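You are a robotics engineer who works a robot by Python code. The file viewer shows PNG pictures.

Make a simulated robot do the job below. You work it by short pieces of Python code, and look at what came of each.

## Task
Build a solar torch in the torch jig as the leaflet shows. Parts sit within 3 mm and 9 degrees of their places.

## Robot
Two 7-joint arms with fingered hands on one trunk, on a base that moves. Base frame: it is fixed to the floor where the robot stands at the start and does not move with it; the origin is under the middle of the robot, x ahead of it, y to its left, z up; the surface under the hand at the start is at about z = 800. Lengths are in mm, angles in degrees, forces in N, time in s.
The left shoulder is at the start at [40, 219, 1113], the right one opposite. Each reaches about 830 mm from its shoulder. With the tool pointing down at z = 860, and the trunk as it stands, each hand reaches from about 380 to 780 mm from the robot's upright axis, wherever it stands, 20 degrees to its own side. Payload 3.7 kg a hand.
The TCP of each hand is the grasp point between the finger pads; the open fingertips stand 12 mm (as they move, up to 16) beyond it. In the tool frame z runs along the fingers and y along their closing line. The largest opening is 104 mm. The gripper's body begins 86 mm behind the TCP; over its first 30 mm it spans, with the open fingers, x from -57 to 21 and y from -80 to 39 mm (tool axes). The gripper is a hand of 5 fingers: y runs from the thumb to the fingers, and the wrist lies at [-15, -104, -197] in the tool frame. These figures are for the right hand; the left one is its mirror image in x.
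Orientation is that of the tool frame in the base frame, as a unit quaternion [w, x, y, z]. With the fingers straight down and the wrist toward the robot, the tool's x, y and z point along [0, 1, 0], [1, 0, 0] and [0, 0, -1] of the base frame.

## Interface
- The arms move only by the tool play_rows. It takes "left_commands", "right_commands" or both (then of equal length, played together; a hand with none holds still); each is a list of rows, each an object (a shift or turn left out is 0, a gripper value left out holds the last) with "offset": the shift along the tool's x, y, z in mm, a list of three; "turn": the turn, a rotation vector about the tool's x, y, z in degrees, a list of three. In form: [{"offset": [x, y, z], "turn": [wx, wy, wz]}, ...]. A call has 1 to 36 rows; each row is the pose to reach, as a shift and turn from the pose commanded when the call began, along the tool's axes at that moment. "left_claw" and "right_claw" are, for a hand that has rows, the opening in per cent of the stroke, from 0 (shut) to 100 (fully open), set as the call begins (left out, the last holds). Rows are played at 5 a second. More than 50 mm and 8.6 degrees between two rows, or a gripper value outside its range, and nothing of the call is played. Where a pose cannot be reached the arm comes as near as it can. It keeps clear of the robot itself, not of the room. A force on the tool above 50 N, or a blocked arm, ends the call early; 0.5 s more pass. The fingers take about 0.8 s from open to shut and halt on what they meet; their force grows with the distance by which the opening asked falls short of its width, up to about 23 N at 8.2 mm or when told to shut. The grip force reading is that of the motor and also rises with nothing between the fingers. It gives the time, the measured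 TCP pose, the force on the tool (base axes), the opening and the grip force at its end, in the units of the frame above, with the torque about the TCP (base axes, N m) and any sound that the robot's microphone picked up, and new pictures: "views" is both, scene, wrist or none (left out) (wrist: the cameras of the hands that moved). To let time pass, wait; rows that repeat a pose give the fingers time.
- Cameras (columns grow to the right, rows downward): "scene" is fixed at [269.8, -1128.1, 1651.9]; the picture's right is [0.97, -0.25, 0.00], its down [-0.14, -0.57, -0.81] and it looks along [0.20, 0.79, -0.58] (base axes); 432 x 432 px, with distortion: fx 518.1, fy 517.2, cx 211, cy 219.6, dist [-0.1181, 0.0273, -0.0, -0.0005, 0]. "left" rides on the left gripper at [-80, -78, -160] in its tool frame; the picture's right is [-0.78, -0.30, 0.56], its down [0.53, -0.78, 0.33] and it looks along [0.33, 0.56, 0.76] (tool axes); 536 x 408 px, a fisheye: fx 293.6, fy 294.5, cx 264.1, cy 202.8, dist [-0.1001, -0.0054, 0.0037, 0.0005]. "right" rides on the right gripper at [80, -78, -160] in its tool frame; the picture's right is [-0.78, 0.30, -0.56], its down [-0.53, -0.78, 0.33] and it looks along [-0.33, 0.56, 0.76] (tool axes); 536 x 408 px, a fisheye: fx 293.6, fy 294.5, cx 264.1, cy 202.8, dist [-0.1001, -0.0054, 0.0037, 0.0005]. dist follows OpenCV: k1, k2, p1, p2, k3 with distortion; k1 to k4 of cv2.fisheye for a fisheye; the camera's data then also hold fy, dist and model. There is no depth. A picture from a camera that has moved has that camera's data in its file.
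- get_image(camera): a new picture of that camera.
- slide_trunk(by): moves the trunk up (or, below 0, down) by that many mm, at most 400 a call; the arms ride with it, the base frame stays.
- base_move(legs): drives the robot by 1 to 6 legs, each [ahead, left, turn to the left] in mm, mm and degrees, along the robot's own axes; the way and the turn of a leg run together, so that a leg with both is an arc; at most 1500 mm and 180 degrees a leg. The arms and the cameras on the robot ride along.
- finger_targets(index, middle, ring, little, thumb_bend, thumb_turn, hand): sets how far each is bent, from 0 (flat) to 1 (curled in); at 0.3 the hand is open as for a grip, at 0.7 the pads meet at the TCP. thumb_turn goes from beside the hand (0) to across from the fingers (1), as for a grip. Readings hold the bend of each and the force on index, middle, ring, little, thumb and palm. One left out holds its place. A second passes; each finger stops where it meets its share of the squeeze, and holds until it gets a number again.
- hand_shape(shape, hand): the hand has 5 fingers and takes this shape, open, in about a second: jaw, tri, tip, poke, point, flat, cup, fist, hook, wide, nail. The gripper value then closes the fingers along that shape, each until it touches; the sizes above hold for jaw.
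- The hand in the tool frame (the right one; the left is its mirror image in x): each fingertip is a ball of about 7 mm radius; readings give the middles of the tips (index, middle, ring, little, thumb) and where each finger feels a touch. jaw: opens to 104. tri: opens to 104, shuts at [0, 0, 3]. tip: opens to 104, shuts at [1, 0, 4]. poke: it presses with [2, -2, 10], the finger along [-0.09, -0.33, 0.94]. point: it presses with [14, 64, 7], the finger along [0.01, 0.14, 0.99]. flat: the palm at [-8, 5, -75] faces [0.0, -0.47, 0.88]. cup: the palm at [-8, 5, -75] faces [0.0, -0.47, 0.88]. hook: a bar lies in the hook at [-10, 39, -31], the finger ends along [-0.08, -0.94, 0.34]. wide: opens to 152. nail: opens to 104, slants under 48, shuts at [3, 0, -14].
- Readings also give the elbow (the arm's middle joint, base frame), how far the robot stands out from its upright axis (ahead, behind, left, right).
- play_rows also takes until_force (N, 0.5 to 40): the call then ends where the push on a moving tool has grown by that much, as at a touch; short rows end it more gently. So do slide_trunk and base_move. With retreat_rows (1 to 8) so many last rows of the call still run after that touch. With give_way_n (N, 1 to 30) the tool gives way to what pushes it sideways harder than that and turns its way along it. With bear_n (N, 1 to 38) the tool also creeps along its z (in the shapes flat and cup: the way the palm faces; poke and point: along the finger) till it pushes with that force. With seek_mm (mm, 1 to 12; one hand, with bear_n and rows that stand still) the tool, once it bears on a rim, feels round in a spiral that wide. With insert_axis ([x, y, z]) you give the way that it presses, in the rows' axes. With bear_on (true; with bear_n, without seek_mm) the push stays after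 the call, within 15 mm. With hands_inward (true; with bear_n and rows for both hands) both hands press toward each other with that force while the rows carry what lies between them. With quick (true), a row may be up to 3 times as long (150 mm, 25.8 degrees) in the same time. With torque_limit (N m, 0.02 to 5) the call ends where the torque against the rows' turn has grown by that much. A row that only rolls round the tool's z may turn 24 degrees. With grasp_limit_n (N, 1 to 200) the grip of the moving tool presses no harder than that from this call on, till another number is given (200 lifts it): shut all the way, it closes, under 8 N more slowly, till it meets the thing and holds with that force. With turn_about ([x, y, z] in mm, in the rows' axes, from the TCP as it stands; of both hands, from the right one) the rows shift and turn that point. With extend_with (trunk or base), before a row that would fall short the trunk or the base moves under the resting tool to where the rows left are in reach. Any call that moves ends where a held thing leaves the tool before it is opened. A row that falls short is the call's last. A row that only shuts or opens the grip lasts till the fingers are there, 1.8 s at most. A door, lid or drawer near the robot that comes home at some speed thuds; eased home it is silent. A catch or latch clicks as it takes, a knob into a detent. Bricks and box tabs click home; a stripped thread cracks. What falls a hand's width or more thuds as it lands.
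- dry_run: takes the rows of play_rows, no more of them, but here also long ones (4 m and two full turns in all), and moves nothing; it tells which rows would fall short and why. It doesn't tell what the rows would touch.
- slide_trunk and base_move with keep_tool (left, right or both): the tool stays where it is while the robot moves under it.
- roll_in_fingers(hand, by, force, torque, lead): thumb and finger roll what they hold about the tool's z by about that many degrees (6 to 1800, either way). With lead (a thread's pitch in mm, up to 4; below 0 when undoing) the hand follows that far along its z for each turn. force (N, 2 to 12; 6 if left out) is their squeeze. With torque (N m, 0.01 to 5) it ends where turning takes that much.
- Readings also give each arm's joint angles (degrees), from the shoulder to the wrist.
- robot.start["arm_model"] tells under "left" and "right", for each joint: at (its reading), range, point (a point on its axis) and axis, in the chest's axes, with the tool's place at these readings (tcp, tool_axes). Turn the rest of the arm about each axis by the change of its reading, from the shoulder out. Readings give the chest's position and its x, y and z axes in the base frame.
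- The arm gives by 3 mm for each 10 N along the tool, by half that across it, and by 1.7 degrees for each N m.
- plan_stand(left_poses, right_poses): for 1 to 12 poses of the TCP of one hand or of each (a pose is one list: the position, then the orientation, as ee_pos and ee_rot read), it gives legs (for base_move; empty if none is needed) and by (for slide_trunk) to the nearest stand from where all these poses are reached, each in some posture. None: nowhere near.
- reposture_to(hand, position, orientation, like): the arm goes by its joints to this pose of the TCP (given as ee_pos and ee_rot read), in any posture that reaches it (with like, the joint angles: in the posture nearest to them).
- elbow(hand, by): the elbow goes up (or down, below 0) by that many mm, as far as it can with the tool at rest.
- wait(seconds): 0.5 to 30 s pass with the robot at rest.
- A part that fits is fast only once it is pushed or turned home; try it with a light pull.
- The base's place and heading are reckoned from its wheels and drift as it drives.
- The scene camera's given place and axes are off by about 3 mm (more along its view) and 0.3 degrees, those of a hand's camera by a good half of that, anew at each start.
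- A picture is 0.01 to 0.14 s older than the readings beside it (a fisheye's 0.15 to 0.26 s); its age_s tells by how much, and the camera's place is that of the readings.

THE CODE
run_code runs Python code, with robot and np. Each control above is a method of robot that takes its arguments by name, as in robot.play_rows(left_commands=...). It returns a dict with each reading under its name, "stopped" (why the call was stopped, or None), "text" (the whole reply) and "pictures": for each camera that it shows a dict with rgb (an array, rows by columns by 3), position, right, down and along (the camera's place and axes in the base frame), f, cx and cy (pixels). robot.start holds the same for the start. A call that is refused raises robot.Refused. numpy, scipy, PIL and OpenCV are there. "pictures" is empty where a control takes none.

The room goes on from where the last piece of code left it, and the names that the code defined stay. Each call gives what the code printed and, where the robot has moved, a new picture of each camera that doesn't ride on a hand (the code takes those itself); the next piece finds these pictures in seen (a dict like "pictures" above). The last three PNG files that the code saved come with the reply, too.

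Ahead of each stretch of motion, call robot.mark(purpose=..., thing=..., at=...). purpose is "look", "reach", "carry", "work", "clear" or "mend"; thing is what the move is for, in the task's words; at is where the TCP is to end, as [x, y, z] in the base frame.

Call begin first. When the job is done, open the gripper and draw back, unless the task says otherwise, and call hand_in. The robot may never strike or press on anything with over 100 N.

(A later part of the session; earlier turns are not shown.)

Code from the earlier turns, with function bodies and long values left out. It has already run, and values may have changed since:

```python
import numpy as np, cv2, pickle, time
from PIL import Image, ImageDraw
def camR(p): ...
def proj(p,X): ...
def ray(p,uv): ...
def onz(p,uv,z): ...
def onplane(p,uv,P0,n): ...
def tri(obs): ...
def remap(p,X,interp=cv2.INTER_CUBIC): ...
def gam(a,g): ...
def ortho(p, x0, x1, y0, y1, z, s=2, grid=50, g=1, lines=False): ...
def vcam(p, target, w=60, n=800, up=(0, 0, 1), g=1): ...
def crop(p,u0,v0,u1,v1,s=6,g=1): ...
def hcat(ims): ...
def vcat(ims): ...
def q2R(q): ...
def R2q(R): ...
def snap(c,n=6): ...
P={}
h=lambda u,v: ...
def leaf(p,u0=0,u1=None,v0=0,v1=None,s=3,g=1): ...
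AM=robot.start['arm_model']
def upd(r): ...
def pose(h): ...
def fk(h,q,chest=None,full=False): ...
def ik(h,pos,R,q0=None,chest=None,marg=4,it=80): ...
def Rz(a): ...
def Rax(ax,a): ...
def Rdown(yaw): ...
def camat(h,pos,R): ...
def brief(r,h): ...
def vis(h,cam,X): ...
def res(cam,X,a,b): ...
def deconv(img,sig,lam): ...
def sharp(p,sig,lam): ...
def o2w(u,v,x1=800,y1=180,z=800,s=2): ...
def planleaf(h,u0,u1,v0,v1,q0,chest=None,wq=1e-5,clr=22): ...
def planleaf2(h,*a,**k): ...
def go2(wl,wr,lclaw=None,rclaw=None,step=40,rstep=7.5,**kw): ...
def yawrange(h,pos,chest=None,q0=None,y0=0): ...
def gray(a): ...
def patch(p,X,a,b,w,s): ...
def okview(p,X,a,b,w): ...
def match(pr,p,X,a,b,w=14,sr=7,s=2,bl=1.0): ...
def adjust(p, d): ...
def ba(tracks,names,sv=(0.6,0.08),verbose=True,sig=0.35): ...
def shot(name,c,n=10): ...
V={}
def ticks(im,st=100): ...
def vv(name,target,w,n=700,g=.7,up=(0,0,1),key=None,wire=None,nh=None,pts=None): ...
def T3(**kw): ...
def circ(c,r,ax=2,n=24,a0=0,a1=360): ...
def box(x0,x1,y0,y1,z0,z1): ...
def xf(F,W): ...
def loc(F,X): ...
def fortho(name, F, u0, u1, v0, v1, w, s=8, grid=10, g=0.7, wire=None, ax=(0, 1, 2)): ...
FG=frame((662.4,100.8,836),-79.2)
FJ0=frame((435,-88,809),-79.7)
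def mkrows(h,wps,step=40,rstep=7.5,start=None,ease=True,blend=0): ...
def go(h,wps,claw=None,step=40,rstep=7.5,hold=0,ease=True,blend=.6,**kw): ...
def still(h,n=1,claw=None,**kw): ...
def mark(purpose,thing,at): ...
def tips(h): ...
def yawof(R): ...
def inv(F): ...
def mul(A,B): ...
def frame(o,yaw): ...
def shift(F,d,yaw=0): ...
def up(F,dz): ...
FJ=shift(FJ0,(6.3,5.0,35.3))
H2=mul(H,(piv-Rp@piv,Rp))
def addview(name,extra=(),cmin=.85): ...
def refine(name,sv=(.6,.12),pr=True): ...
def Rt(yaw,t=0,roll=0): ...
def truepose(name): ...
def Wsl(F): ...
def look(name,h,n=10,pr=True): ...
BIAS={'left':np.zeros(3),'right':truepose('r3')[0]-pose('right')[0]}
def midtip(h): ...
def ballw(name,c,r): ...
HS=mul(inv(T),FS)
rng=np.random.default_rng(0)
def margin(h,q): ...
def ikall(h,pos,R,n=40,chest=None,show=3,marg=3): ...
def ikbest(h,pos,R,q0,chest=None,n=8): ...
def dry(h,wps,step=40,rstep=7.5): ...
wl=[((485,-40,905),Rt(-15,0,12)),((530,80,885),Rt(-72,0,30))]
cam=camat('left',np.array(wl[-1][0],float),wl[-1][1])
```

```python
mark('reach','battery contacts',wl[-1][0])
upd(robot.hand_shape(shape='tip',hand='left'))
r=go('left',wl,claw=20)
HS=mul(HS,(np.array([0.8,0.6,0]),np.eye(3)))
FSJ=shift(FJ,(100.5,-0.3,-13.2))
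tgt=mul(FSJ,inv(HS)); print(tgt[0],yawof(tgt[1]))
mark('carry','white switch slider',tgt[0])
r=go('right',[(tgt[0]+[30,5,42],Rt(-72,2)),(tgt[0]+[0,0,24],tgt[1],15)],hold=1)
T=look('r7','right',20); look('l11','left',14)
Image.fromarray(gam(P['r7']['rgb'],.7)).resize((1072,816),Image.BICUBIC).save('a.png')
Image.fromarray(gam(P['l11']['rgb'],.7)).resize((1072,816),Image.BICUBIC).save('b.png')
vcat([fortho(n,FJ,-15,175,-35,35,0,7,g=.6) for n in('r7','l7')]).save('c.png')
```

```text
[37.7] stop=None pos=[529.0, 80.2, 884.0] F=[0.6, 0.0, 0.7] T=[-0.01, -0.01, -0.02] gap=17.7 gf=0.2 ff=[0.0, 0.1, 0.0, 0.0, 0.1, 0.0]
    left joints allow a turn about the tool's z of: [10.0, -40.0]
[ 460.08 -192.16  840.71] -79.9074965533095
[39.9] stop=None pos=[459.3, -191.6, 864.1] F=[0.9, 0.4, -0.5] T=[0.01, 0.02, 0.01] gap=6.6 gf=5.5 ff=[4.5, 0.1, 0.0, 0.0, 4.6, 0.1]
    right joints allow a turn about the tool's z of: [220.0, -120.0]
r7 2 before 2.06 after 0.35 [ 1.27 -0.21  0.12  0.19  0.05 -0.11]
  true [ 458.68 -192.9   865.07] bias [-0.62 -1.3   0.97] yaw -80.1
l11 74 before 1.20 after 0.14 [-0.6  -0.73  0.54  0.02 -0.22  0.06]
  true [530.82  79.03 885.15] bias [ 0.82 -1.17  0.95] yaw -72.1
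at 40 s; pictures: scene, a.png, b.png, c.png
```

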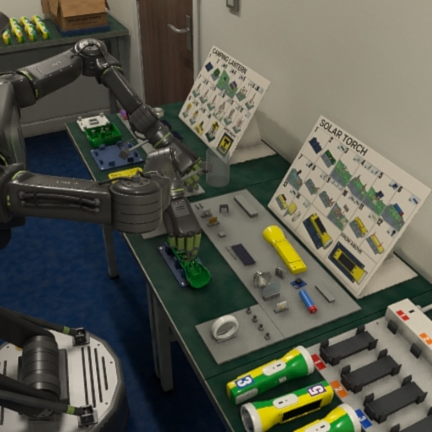

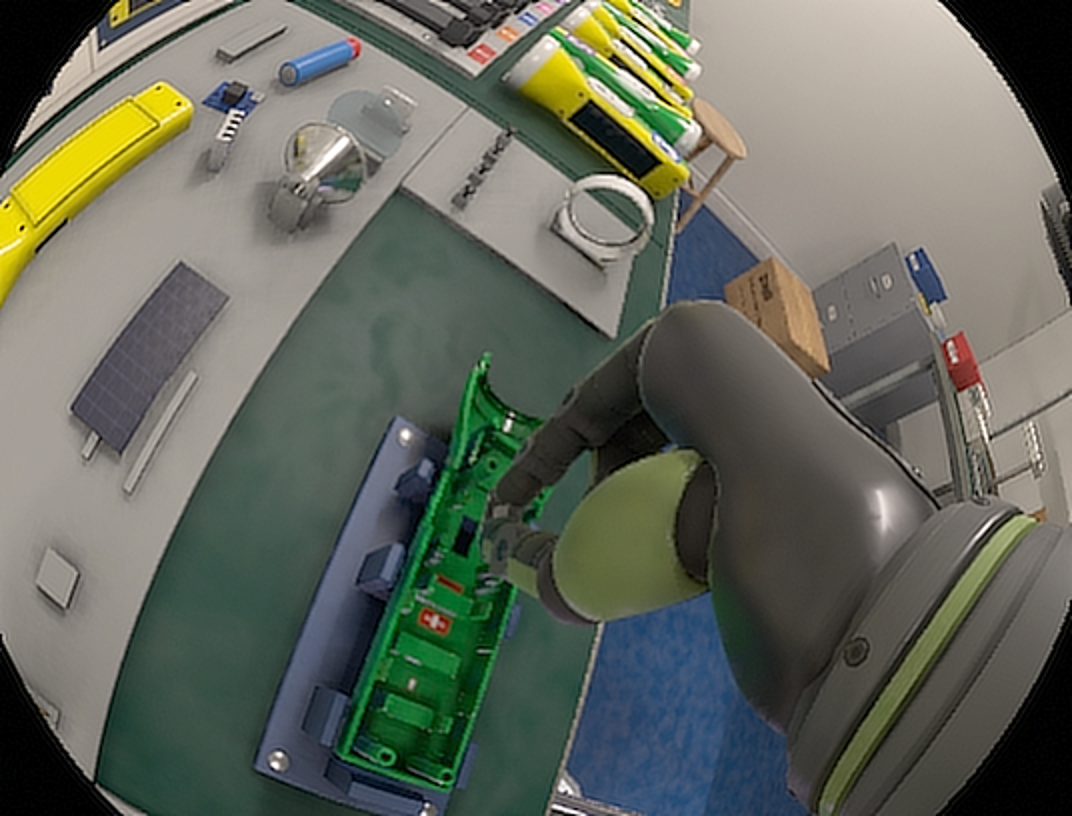

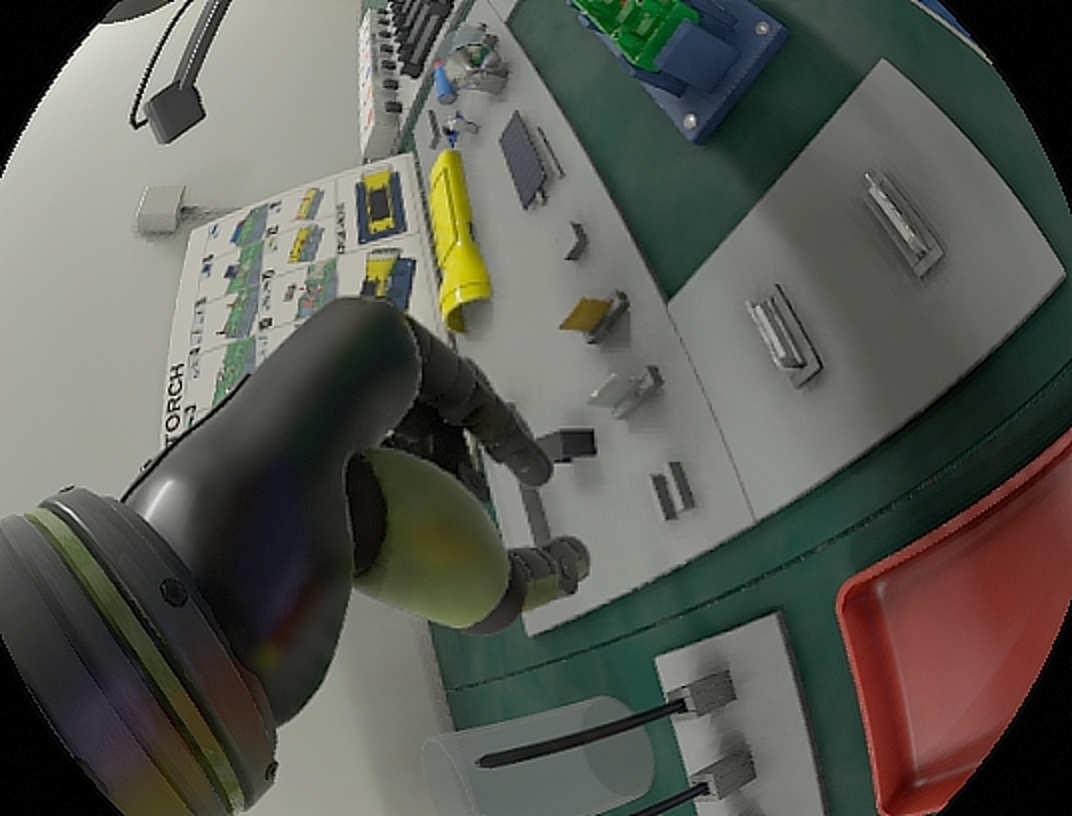

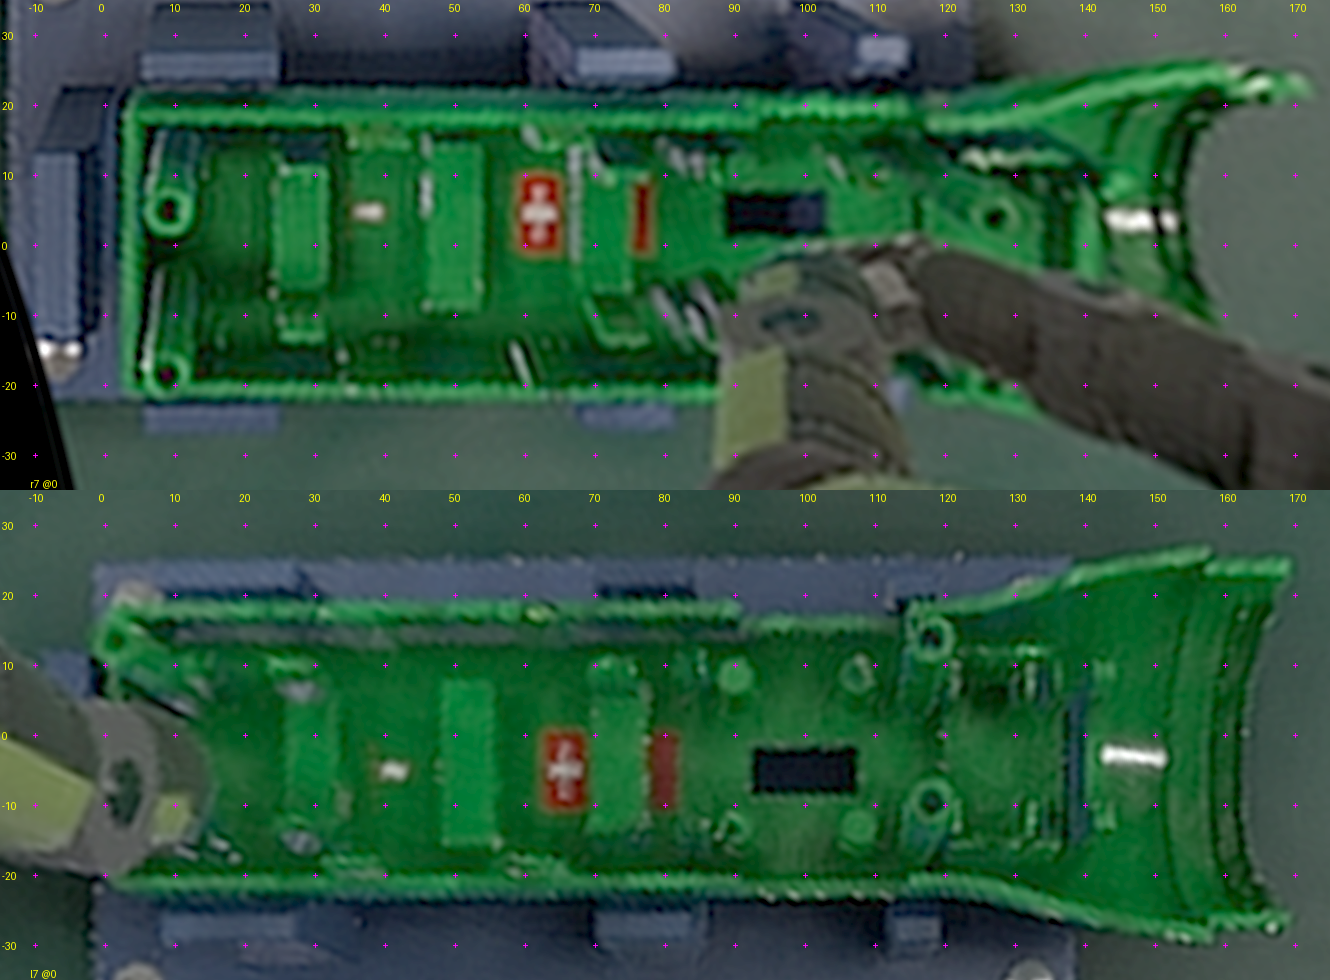

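```python
Fl3=shift(FG,(0.7,-1.2,0),0.85)
SF={'l1':FG,'l2':FG,'l3':Fl3,'l4':mul(truepose('l4'),H2),'l5':shift(FJ,(0,-1,0)),'l7':shift(FJ,(0,-1,0)),'r7':shift(FJ,(1.5,-1,0))}
LM={'plus':(64.3,0,-13.8),'minus':(37,0,-13.8),'red':(78.4,0,-13.8),'pF':(117.8,11,13),'pN':(117.8,-11,13),'tF':(7,11.3,13),'tN':(7,-11.3,13),'padF':(89.8,11.3,-3),'padN':(107.8,-11.3,-3),'slot':(99,0,-14.5)}
def lmpatch(n,F,X,w=6,s=8):
    return patch(P[n],xf(F,X),F[1][:,0],-F[1][:,1],w,s)
rows=[]
for n,F in SF.items():
    ims=[]
    for k,X_ in LM.items():
        im=Image.fromarray(gam(lmpatch(n,F,X_,8,8),.6)); dr=ImageDraw.Draw(im); dr.line([60,64,68,64],fill=(255,0,255)); dr.line([64,60,64,68],fill=(255,0,255)); dr.text((2,2),n+' '+k,fill=(255,255,0)); ims.append(im)
    rows.append(hcat(ims))
vcat(rows).save('a.png')
```

```text
at 40 s; pictures: a.png
```

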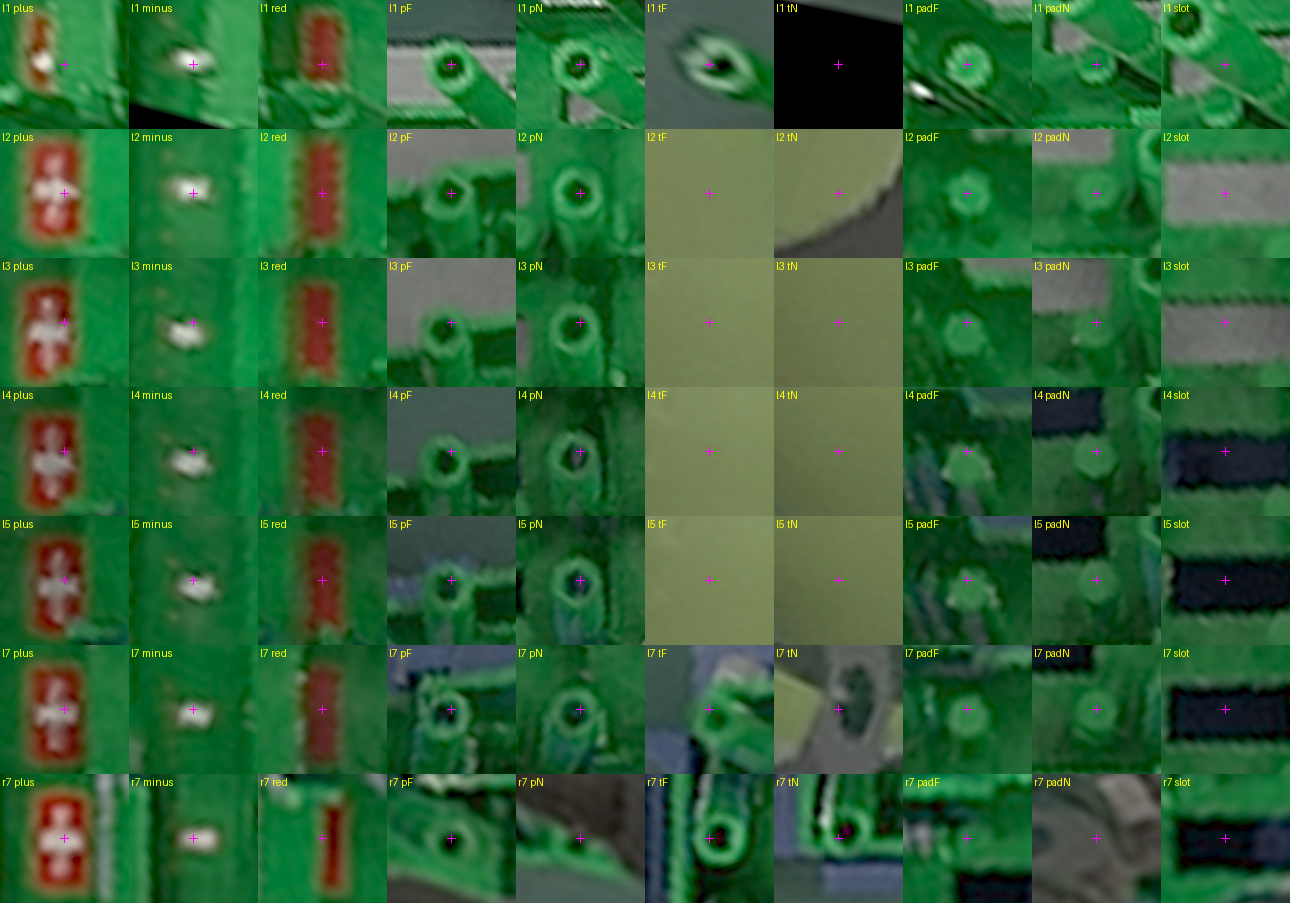

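```python
def detect(n,F,k,X_,kind):
    s=8; w=8; X_=np.array(X_,float); a=lmpatch(n,F,X_,w,s).astype(float); c=(np.arange(a.shape[0])-w*s)/s; U,Vv=np.meshgrid(c,-c); o=np.zeros(2)
    Gc=cv2.GaussianBlur(a[...,1],(0,0),2)
    if kind in('white','red'):
        W=cv2.GaussianBlur(a[...,2] if kind=='white' else a[...,0]-a[...,1]*0.3,(0,0),2)
        for it in range(4):
            m=(abs(U-o[0])<4.2)&(abs(Vv-o[1])<(3 if kind=='white' else 7.5)); lo,hi=np.percentile(W[m],10),np.percentile(W[m],92 if kind=='white' else 70)
            ww=np.clip((W-lo)/(hi-lo)-.35,0,.4)*m; o=np.array([(ww*U).sum(),(ww*Vv).sum()])/ww.sum()
    else:
        rr=np.hypot(*np.meshgrid(np.arange(-28,29)/s,np.arange(-28,29)/s))
        if kind=='hole': t=np.where(rr<1.5,-1.,np.where(rr<2.9,1.,0)); m=rr<2.9
        else: t=np.where(rr<2.3,1.,-1.); m=rr<3.4
        t=(t-t[m].mean())*m; M=cv2.filter2D(Gc,-1,t); M[np.hypot(U,Vv)>2.5]=-1e18
        j,i=np.unravel_index(M.argmax(),M.shape); o=np.array([U[j,i],Vv[j,i]])
    return o
KIND=dict(plus='red',minus='white',red='red',pF='hole',pN='hole',tF='hole',tN='hole',padF='disc',padN='disc')
use={'l1':'minus red pF pN tF padF padN','l2':'plus minus red pF pN padF padN','l3':'plus minus red pF pN padF padN','l4':'plus minus red pF pN padF padN','l5':'plus minus red pF pN padF padN','l7':'plus minus pF pN tF padF padN','r7':'plus minus pF tF tN'}
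SOB={}
for n,ks in use.items():
    SOB[n]={}
    for k in ks.split():
        o=detect(n,SF[n],k,LM[k],KIND[k]); SOB[n][k]=proj(P[n],xf(SF[n],np.array(LM[k])+[*o,0]))
    print(n,{k:np.round(detect(n,SF[n],k,LM[k],KIND[k]),1).tolist() for k in ks.split()})
BO={'b1':(143.3,36.3,1),'b2':(-5.3,-27.5,1),'b3':(143.3,-27.5,1),'b4':(-5.3,36.3,1)}
vs=['left0','right0','r2','l4','l5','l7','r7','l11']
vcat([hcat([ (lambda im:(ImageDraw.Draw(im).text((2,2),n,fill=(255,255,0)),ImageDraw.Draw(im).ellipse([80-32,80-32,80+32,80+32],outline=(255,0,0)),im)[2])(Image.fromarray(gam(lmpatch(n,FJ0,X_,10,8),.7))) for n in vs]) for k,X_ in BO.items()]).save('a.png')
```

```text
l1 {'minus': [0.1, 0.5], 'red': [0.1, 1.8], 'pF': [-0.1, -0.4], 'pN': [-0.2, -0.1], 'tF': [1.5, -0.2], 'padF': [0.2, -0.2], 'padN': [0.1, -0.4]}
l2 {'plus': [-1.4, 0.3], 'minus': [-0.2, 0.5], 'red': [-0.1, 0.2], 'pF': [-0.2, -0.0], 'pN': [-0.4, -0.0], 'padF': [0.2, -0.1], 'padN': [0.0, 0.2]}
l3 {'plus': [-2.3, -1.3], 'minus': [-0.9, -1.5], 'red': [-0.8, -1.1], 'pF': [-0.9, -1.1], 'pN': [-0.8, -0.9], 'padF': [-0.5, -1.4], 'padN': [-0.8, -1.2]}
l4 {'plus': [-1.8, -1.3], 'minus': [-0.4, -1.5], 'red': [-0.5, -1.3], 'pF': [-0.8, -1.4], 'pN': [-0.8, -0.9], 'padF': [-0.4, -1.5], 'padN': [-0.4, -0.5]}
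l5 {'plus': [-1.1, -0.6], 'minus': [0.5, -0.9], 'red': [0.1, -0.9], 'pF': [-0.5, -1.0], 'pN': [-0.5, -0.5], 'padF': [-0.1, -1.2], 'padN': [0.0, 0.1]}
l7 {'plus': [-1.3, -0.6], 'minus': [0.2, -0.6], 'pF': [-0.8, -0.6], 'pN': [-0.8, -0.6], 'tF': [1.0, -1.2], 'padF': [0.0, -0.9], 'padN': [0.2, -0.1]}
r7 {'plus': [-0.5, -0.3], 'minus': [0.8, -0.1], 'pF': [0.0, -0.6], 'tF': [1.2, 0.1], 'tN': [0.9, 1.0]}
at 40 s; pictures: a.png
```

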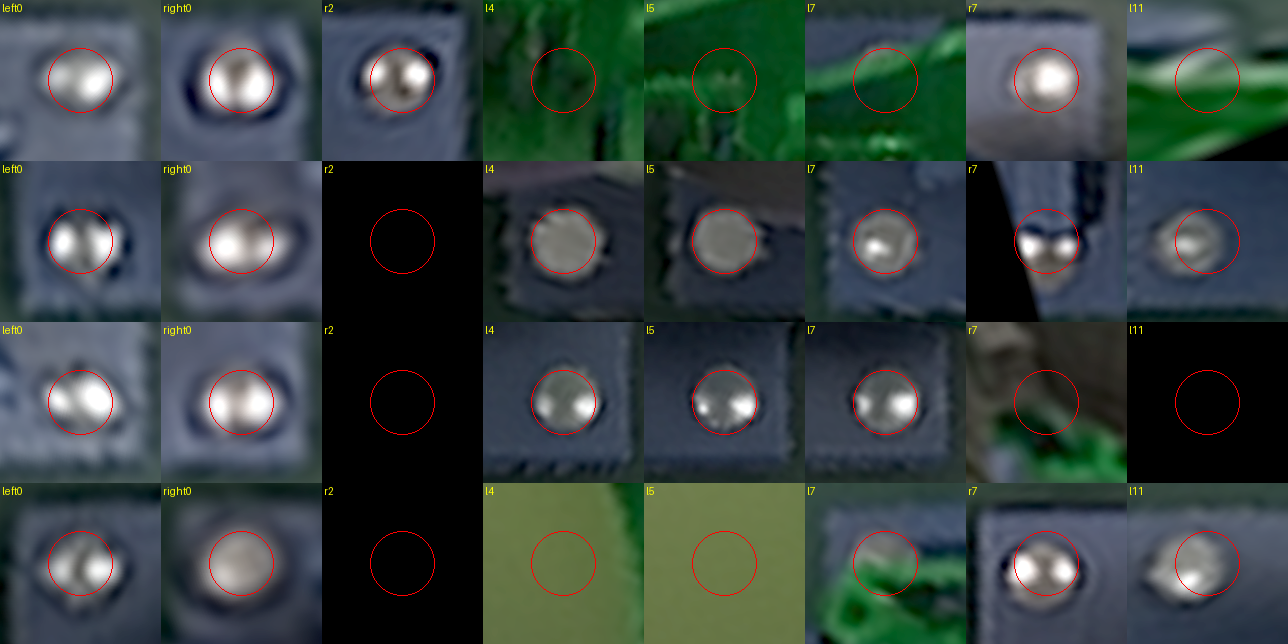

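```python
vcat([fortho(n,FJ,-15,175,-45,30,0,6,g=.6) for n in('l7','l8','l10')]).save('a.png')
hcat([vv('l11',xf(FJ,(5,0,-5)),80,700,.5,wire=xf(FJ,box(0,60,-21.5,19.5,0,0))+[xf(FJ,circ((8,-1+s_*11.3,13),3)) for s_ in(1,-1)]),vv('r7',xf(FJ,(5,0,-5)),80,700,.5,wire=xf(FJ,box(0,60,-21.5,19.5,0,0))+[xf(FJ,circ((8,-1+s_*11.3,13),3)) for s_ in(1,-1)])]).save('b.png')
```

```text
at 40 s; pictures: a.png, b.png
```

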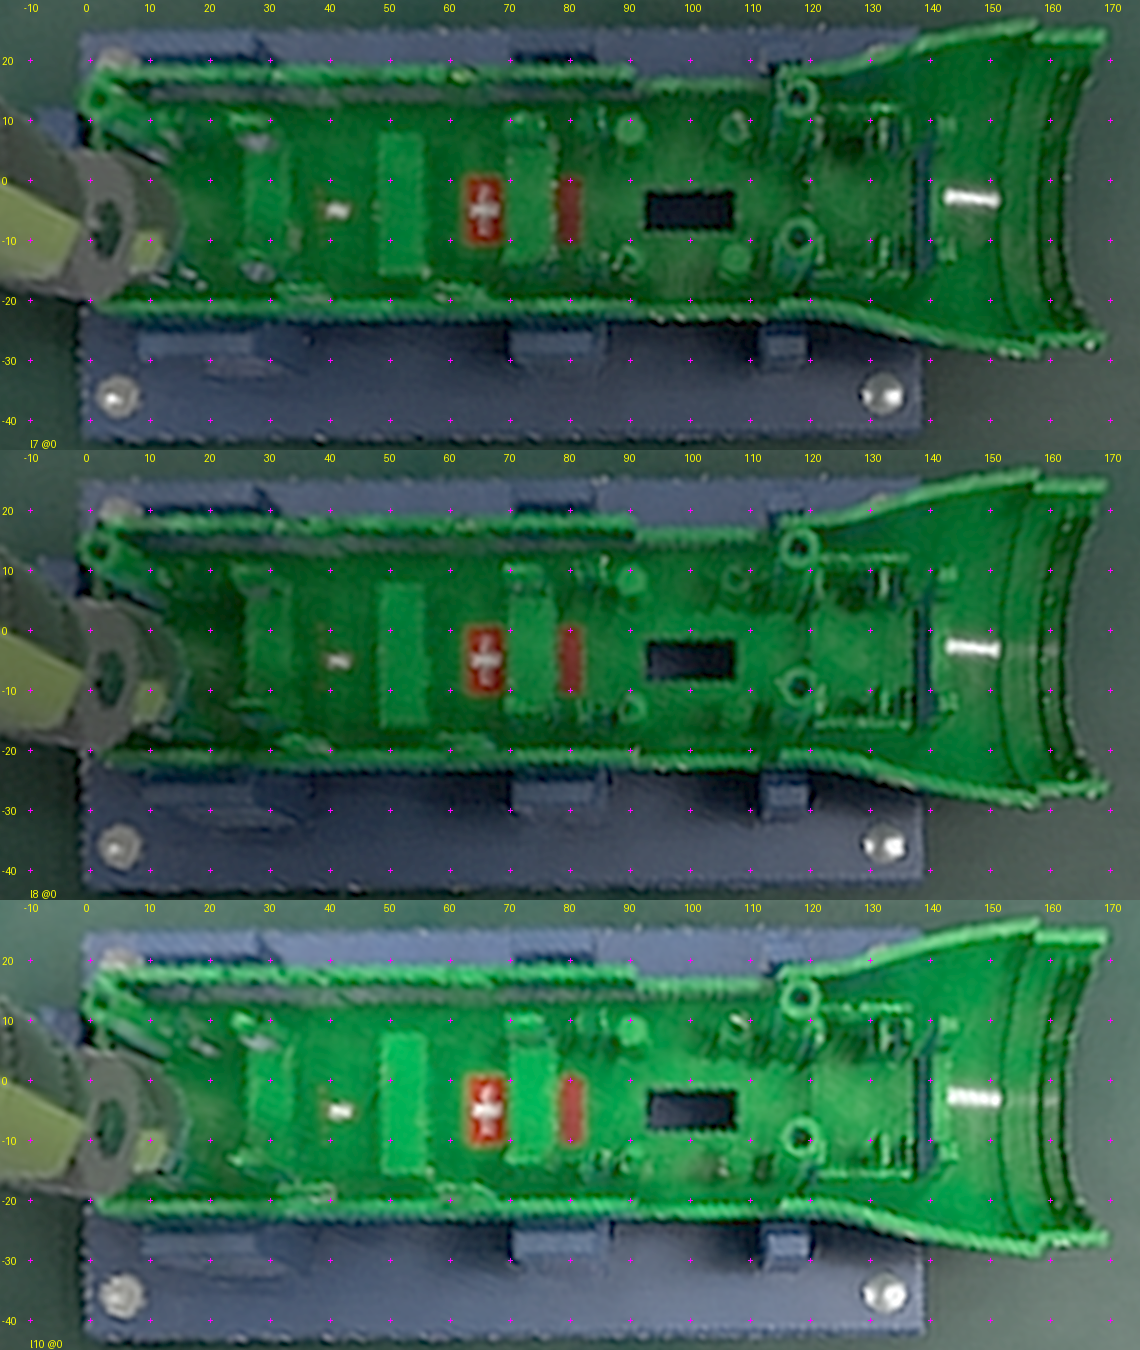

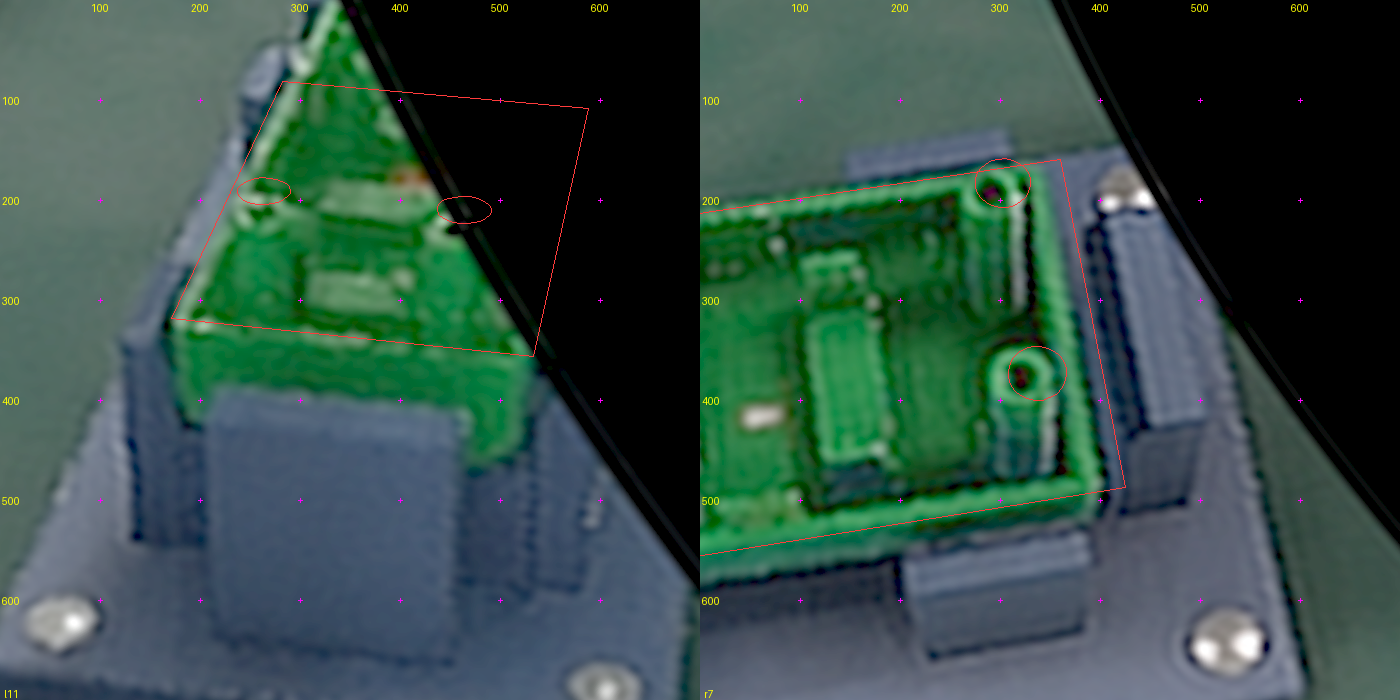

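```python
shot('s2','scene',6)
c_=xf(FJ,(150,0,-10))
a=vv('s1',c_,110,450,.6); b=vv('s2',c_,110,450,.6)
d=Image.fromarray(np.clip(128+3*(V['s2']['rgb'].astype(int)-V['s1']['rgb']),0,255).astype(np.uint8))
hcat([a,b,d]).save('a.png')
for n in['r7','l7','l11']: print(n,loc(FJ,P[n]['position']))
vcat([fortho(n,FJ,-25,165,-48,48,-35.3,7,g=.5) for n in('r7','l10')]).save('b.png')
```

```text
r7 [ 18.67  80.29 178.53]
l7 [101.78 -55.75 203.01]
l11 [-211.17  -40.96  139.74]
at 40 s; pictures: a.png, b.png
```

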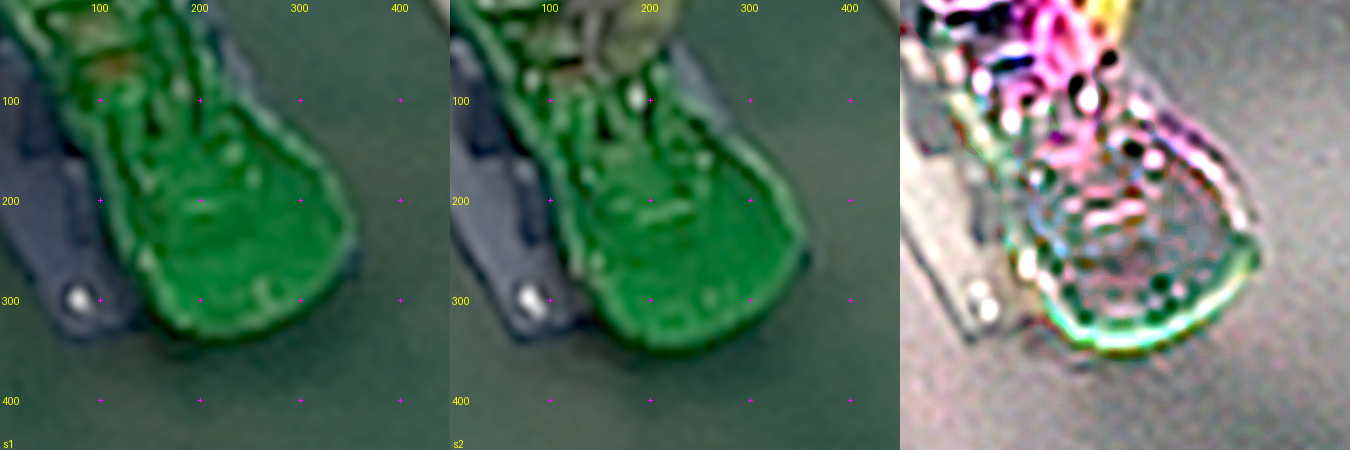

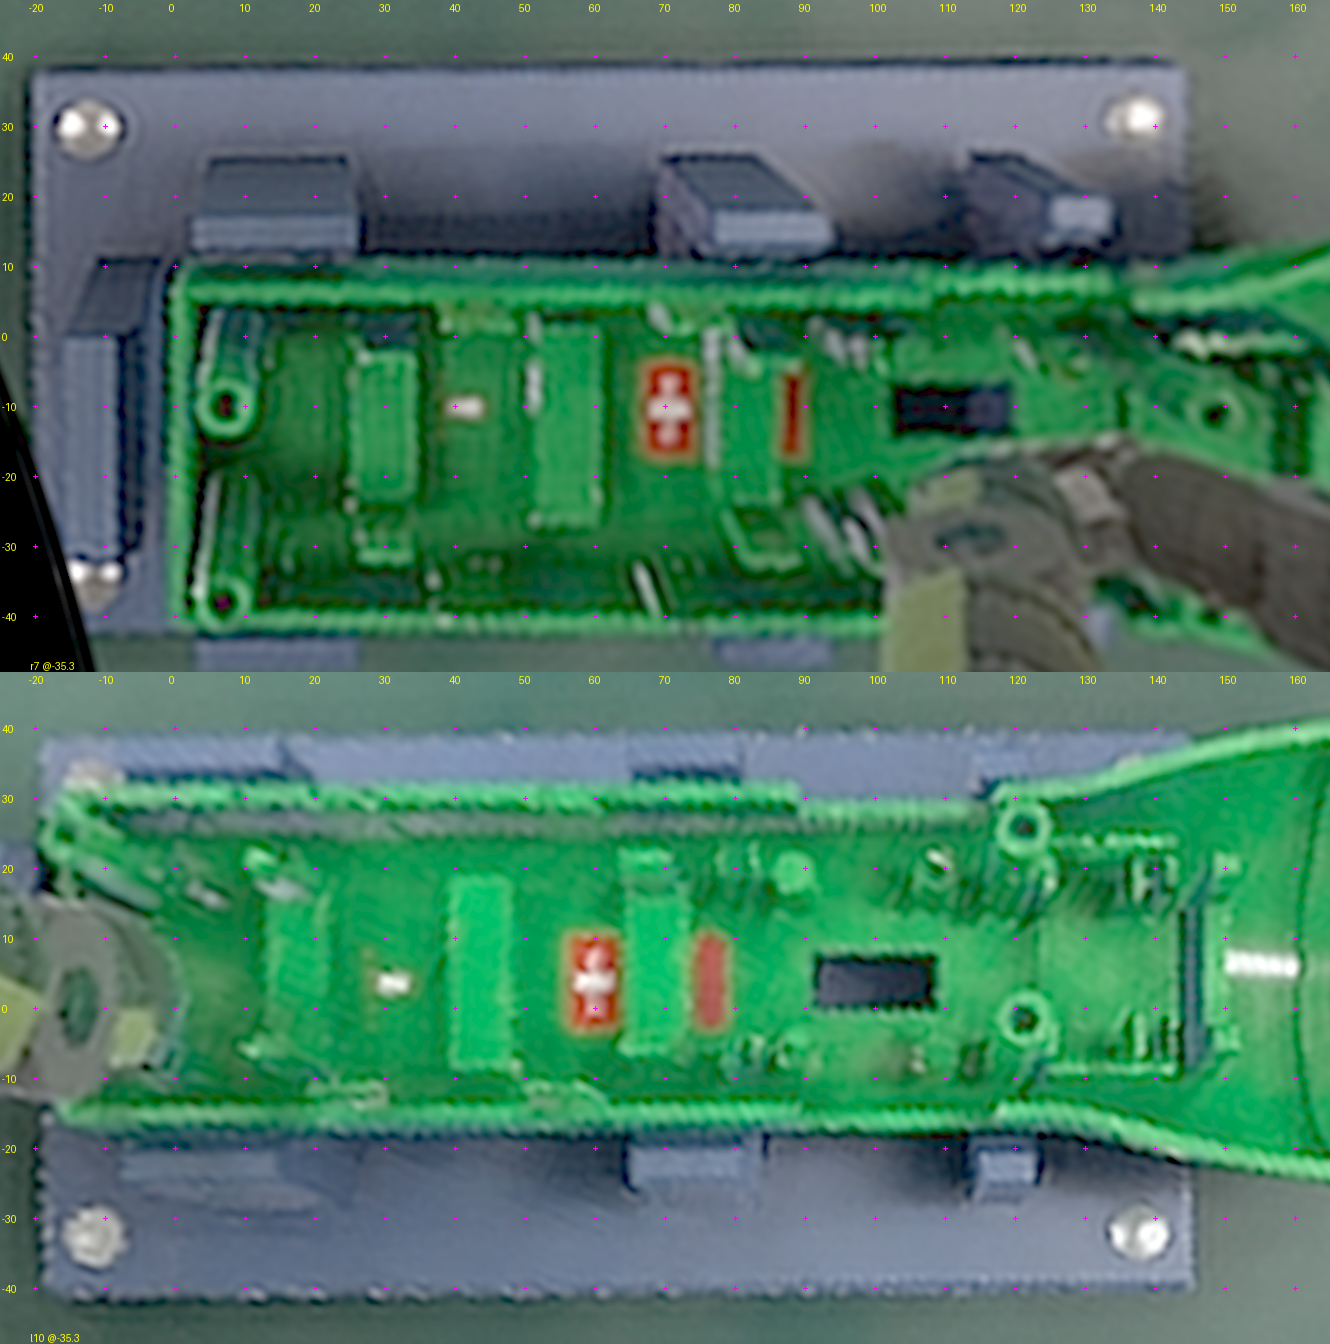

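```python
def at(h,F,uvw,R,pt):
    # TCP reading that puts tool point pt at F's uvw
    return xf(F,np.array(uvw,float))-R@np.array(pt,float)-BIAS[h]
Rn=pose('right')[1]; TH=(0.2,-9.8,3.0)
print(loc(FJ,xf(T,TH)))
mark('mend','green lower shell',at('right',FJ,(126,8,15),Rn,TH))
r=go('right',[(at('right',FJ,(95,-1,26),Rn,TH),Rn,8),(at('right',FJ,(136,0,26),Rn,TH),Rn,18),(at('right',FJ,(138,8.5,15.5),Rn,TH),Rn,8)],blend=.3)
print(loc(FJ,xf(pose('right'),TH)+BIAS['right']))
r=go('right',[(at('right',FJ,(122,9,15.5),Rn,TH),Rn)],step=3,ease=False,until_force=2.5)
print(loc(FJ,xf(pose('right'),TH)+BIAS['right']),r['right_fingertips'])
T=look('r8','right',12)
fortho('r8',FJ,-15,175,-35,45,0,7,g=.6).save('a.png')
```

```text
[91.48 -0.19 17.35]
[41.5] stop=None pos=[476.4, -235.6, 862.8] F=[0.2, -0.6, 0.1] T=[-0.02, -0.03, 0.0] gap=7.0 gf=4.7 ff=[4.2, 0.1, 0.1, 0.0, 4.2, 0.0]
    right joints allow a turn about the tool's z of: [230.0, -110.0]
[137.82   8.79  16.08]
[44.2] stop=stopped in row 6 (right hand): the force on the tool changed by as much as was asked; the commanded pose now lies on the row's line, as far along as the tool got pos=[474.5, -221.0, 863.6] F=[-0.1, -0.2, 1.1] T=[-0.04, -0.03, 0.0] gap=4.8 gf=4.6 ff=[5.0, 0.0, 0.0, 0.1, 6.4, 0.0]
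    right joints allow a turn about the tool's z of: [220.0, -120.0] | stopped in row 6 (right hand): the force on the tool changed by as much as was asked; the commanded pose now lies on the row's line, as far along as the tool got
[123.12   9.53  16.88] [[0.6, 10.3, 4.2], [-8.8, -1.7, -57.2], [-24.5, -4.7, -64.4], [-36.5, -5.8, -69.5], [0.7, -9.2, 3.5]]
r8 1 before 1.56 after 0.26 [ 0.49 -0.4  -0.02  0.08  0.1   0.04]
  true [ 474.37 -221.79  864.27] bias [-0.13 -0.79  0.67] yaw -80.3
at 44 s; pictures: scene, a.png
```

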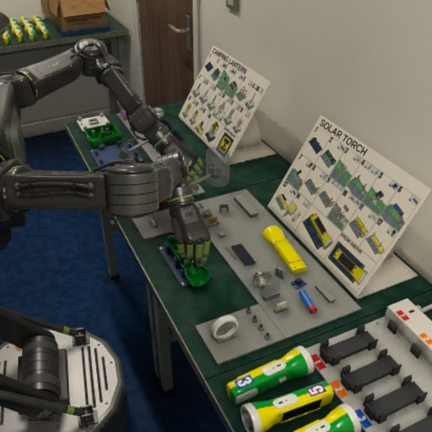

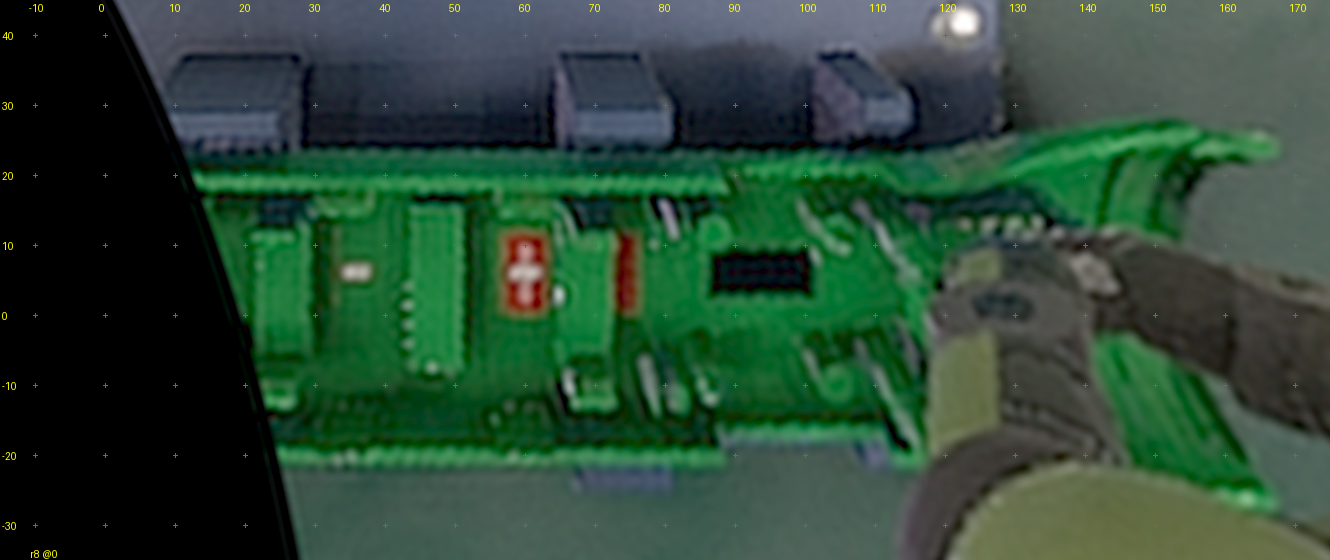

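```python
mark('carry','white switch slider',xf(FJ,(96.5,0,-3)))
r=go('right',[(at('right',FJ,(127,8,20),Rn,TH),Rn,6),(at('right',FJ,(124,2,29),Rn,TH),Rn,8),(at('right',FJ,(88,-0.5,29),Rn,TH),Rn,18),(at('right',FJ,(86.5,-0.5,22),Rn,TH),Rn,8)],blend=.3,hold=1)
T=look('r9','right',20)
vcat([fortho('r9',FJ,-15,175,-35,45,0,7,g=.6),fortho('r9',FJ,-25,165,-48,48,-35.3,7,g=.5)]).save('a.png')
F=mul(T,HS); print(loc(FJ,F[0]))
hcat([vv('r9',F[0],50,700,.6,(1,0,0),wire=Wsl(F)),vv('r9',F[0],50,700,.6,(1,0,0))]).save('b.png')
```

```text
[46.1] stop=None pos=[455.6, -187.0, 867.9] F=[-0.6, 0.4, -0.2] T=[0.04, 0.04, 0.01] gap=4.2 gf=4.9 ff=[4.1, 0.0, 0.0, 0.0, 4.1, 0.0]
    right joints allow a turn about the tool's z of: [220.0, -120.0]
r9 2 before 2.33 after 0.34 [ 1.69 -0.18 -0.12  0.16  0.06 -0.06]
  true [ 454.68 -188.25  869.27] bias [-0.92 -1.25  1.37] yaw -80.1
[95.72 -4.86 15.34]
at 46 s; pictures: scene, a.png, b.png
```

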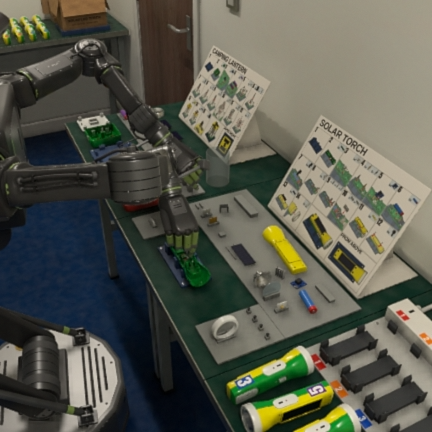

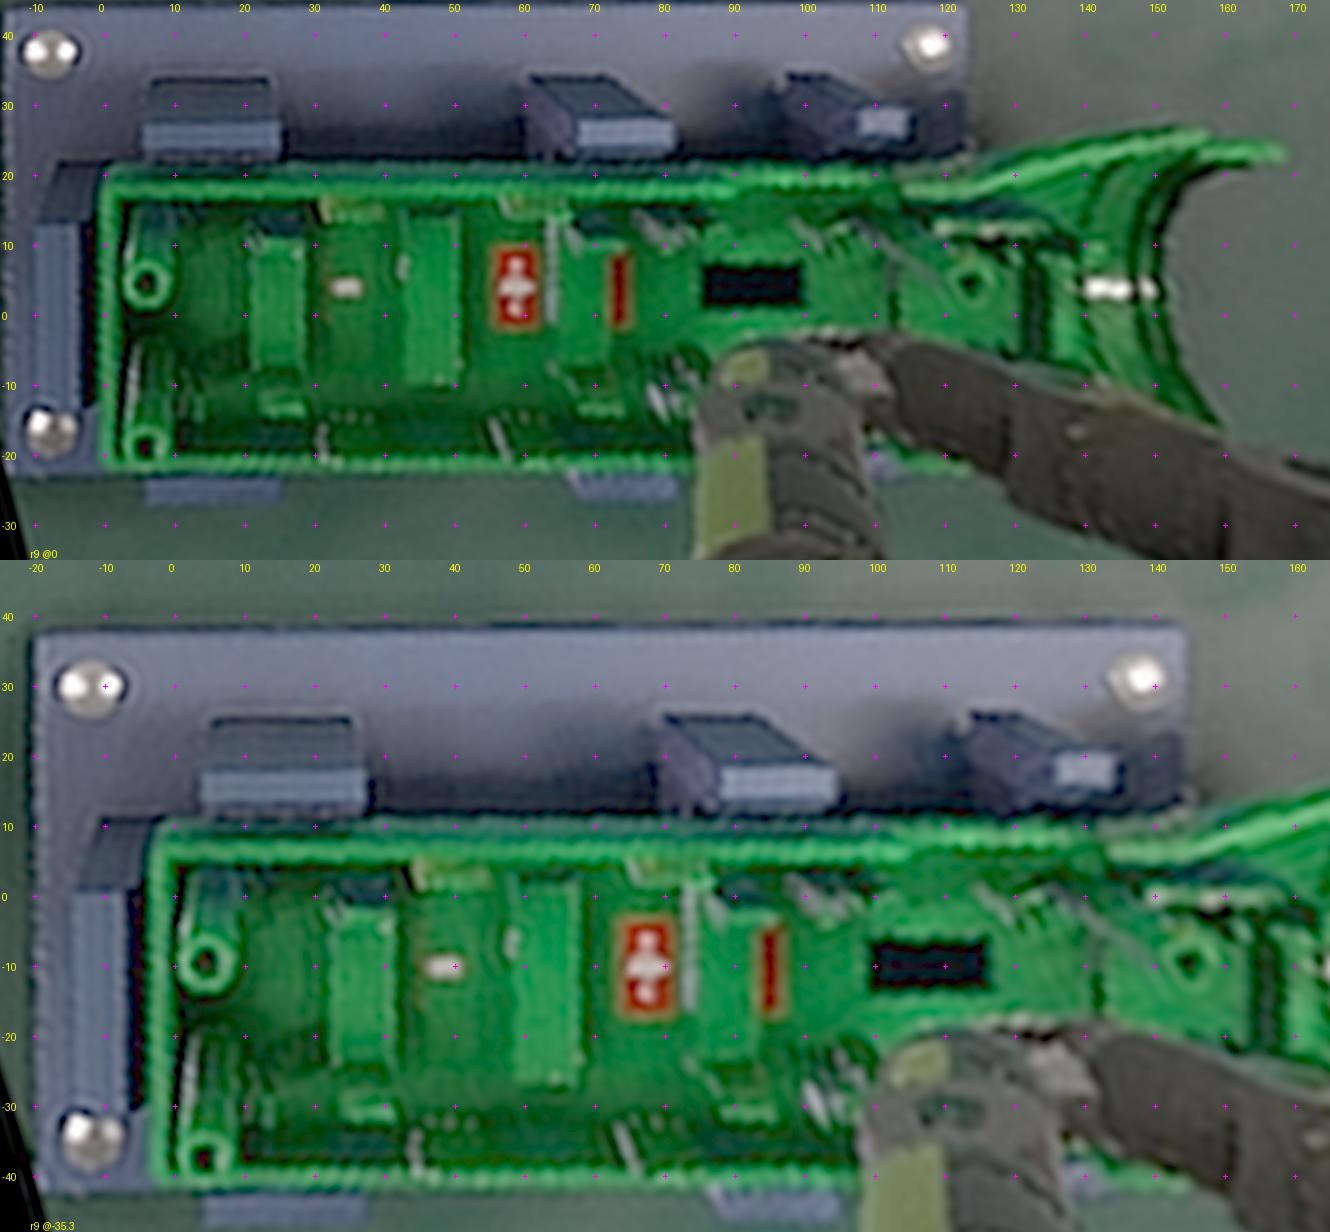

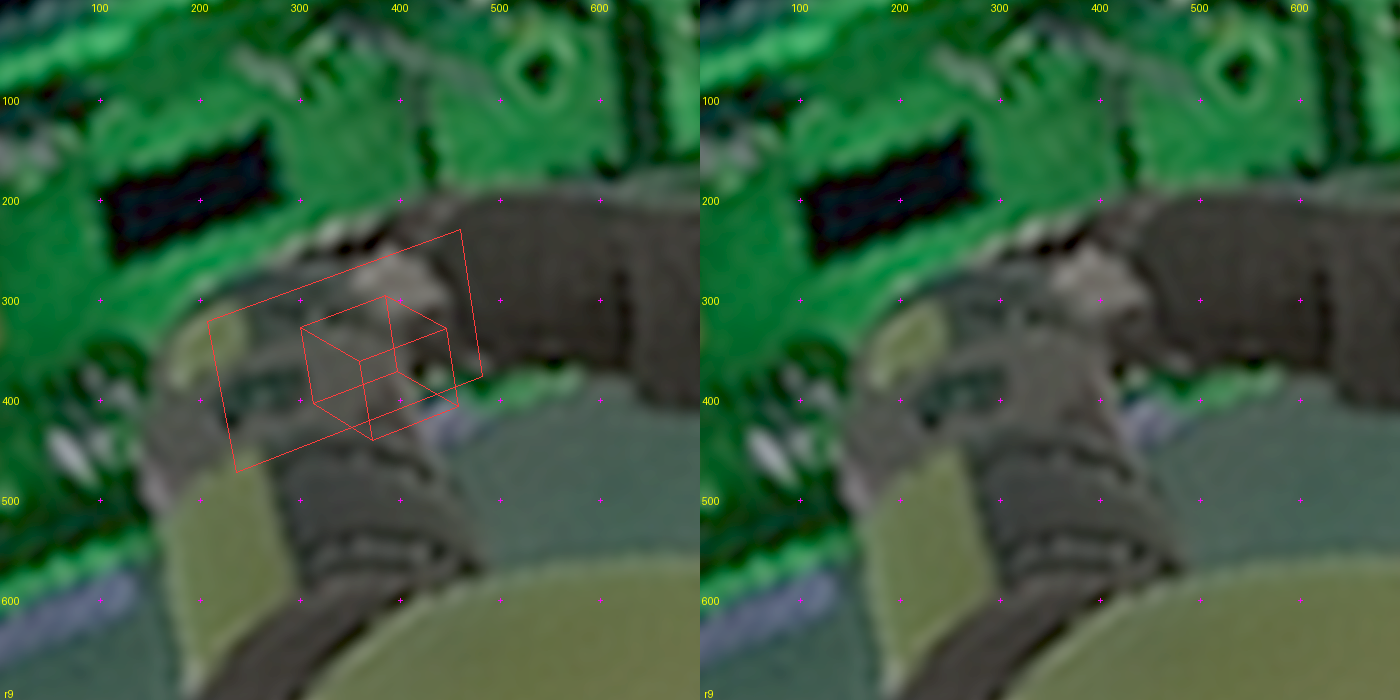

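```python
def toolview(name,w=40,n=450,g=.6,wire=None,c=(0,0,6)):
    T=truepose(name)
    return vv(name,xf(T,c),w,n,g,T[1]@np.array([0,1,0.]),wire=None if wire is None else xf(T,wire),key=name+'t')
Wt=Wsl(HS)
vcat([hcat([toolview(n) for n in('r6','r7','r9')]),hcat([toolview(n,wire=Wt) for n in('r6','r7','r9')])]).save('a.png')
```

```text
at 46 s; pictures: a.png
```

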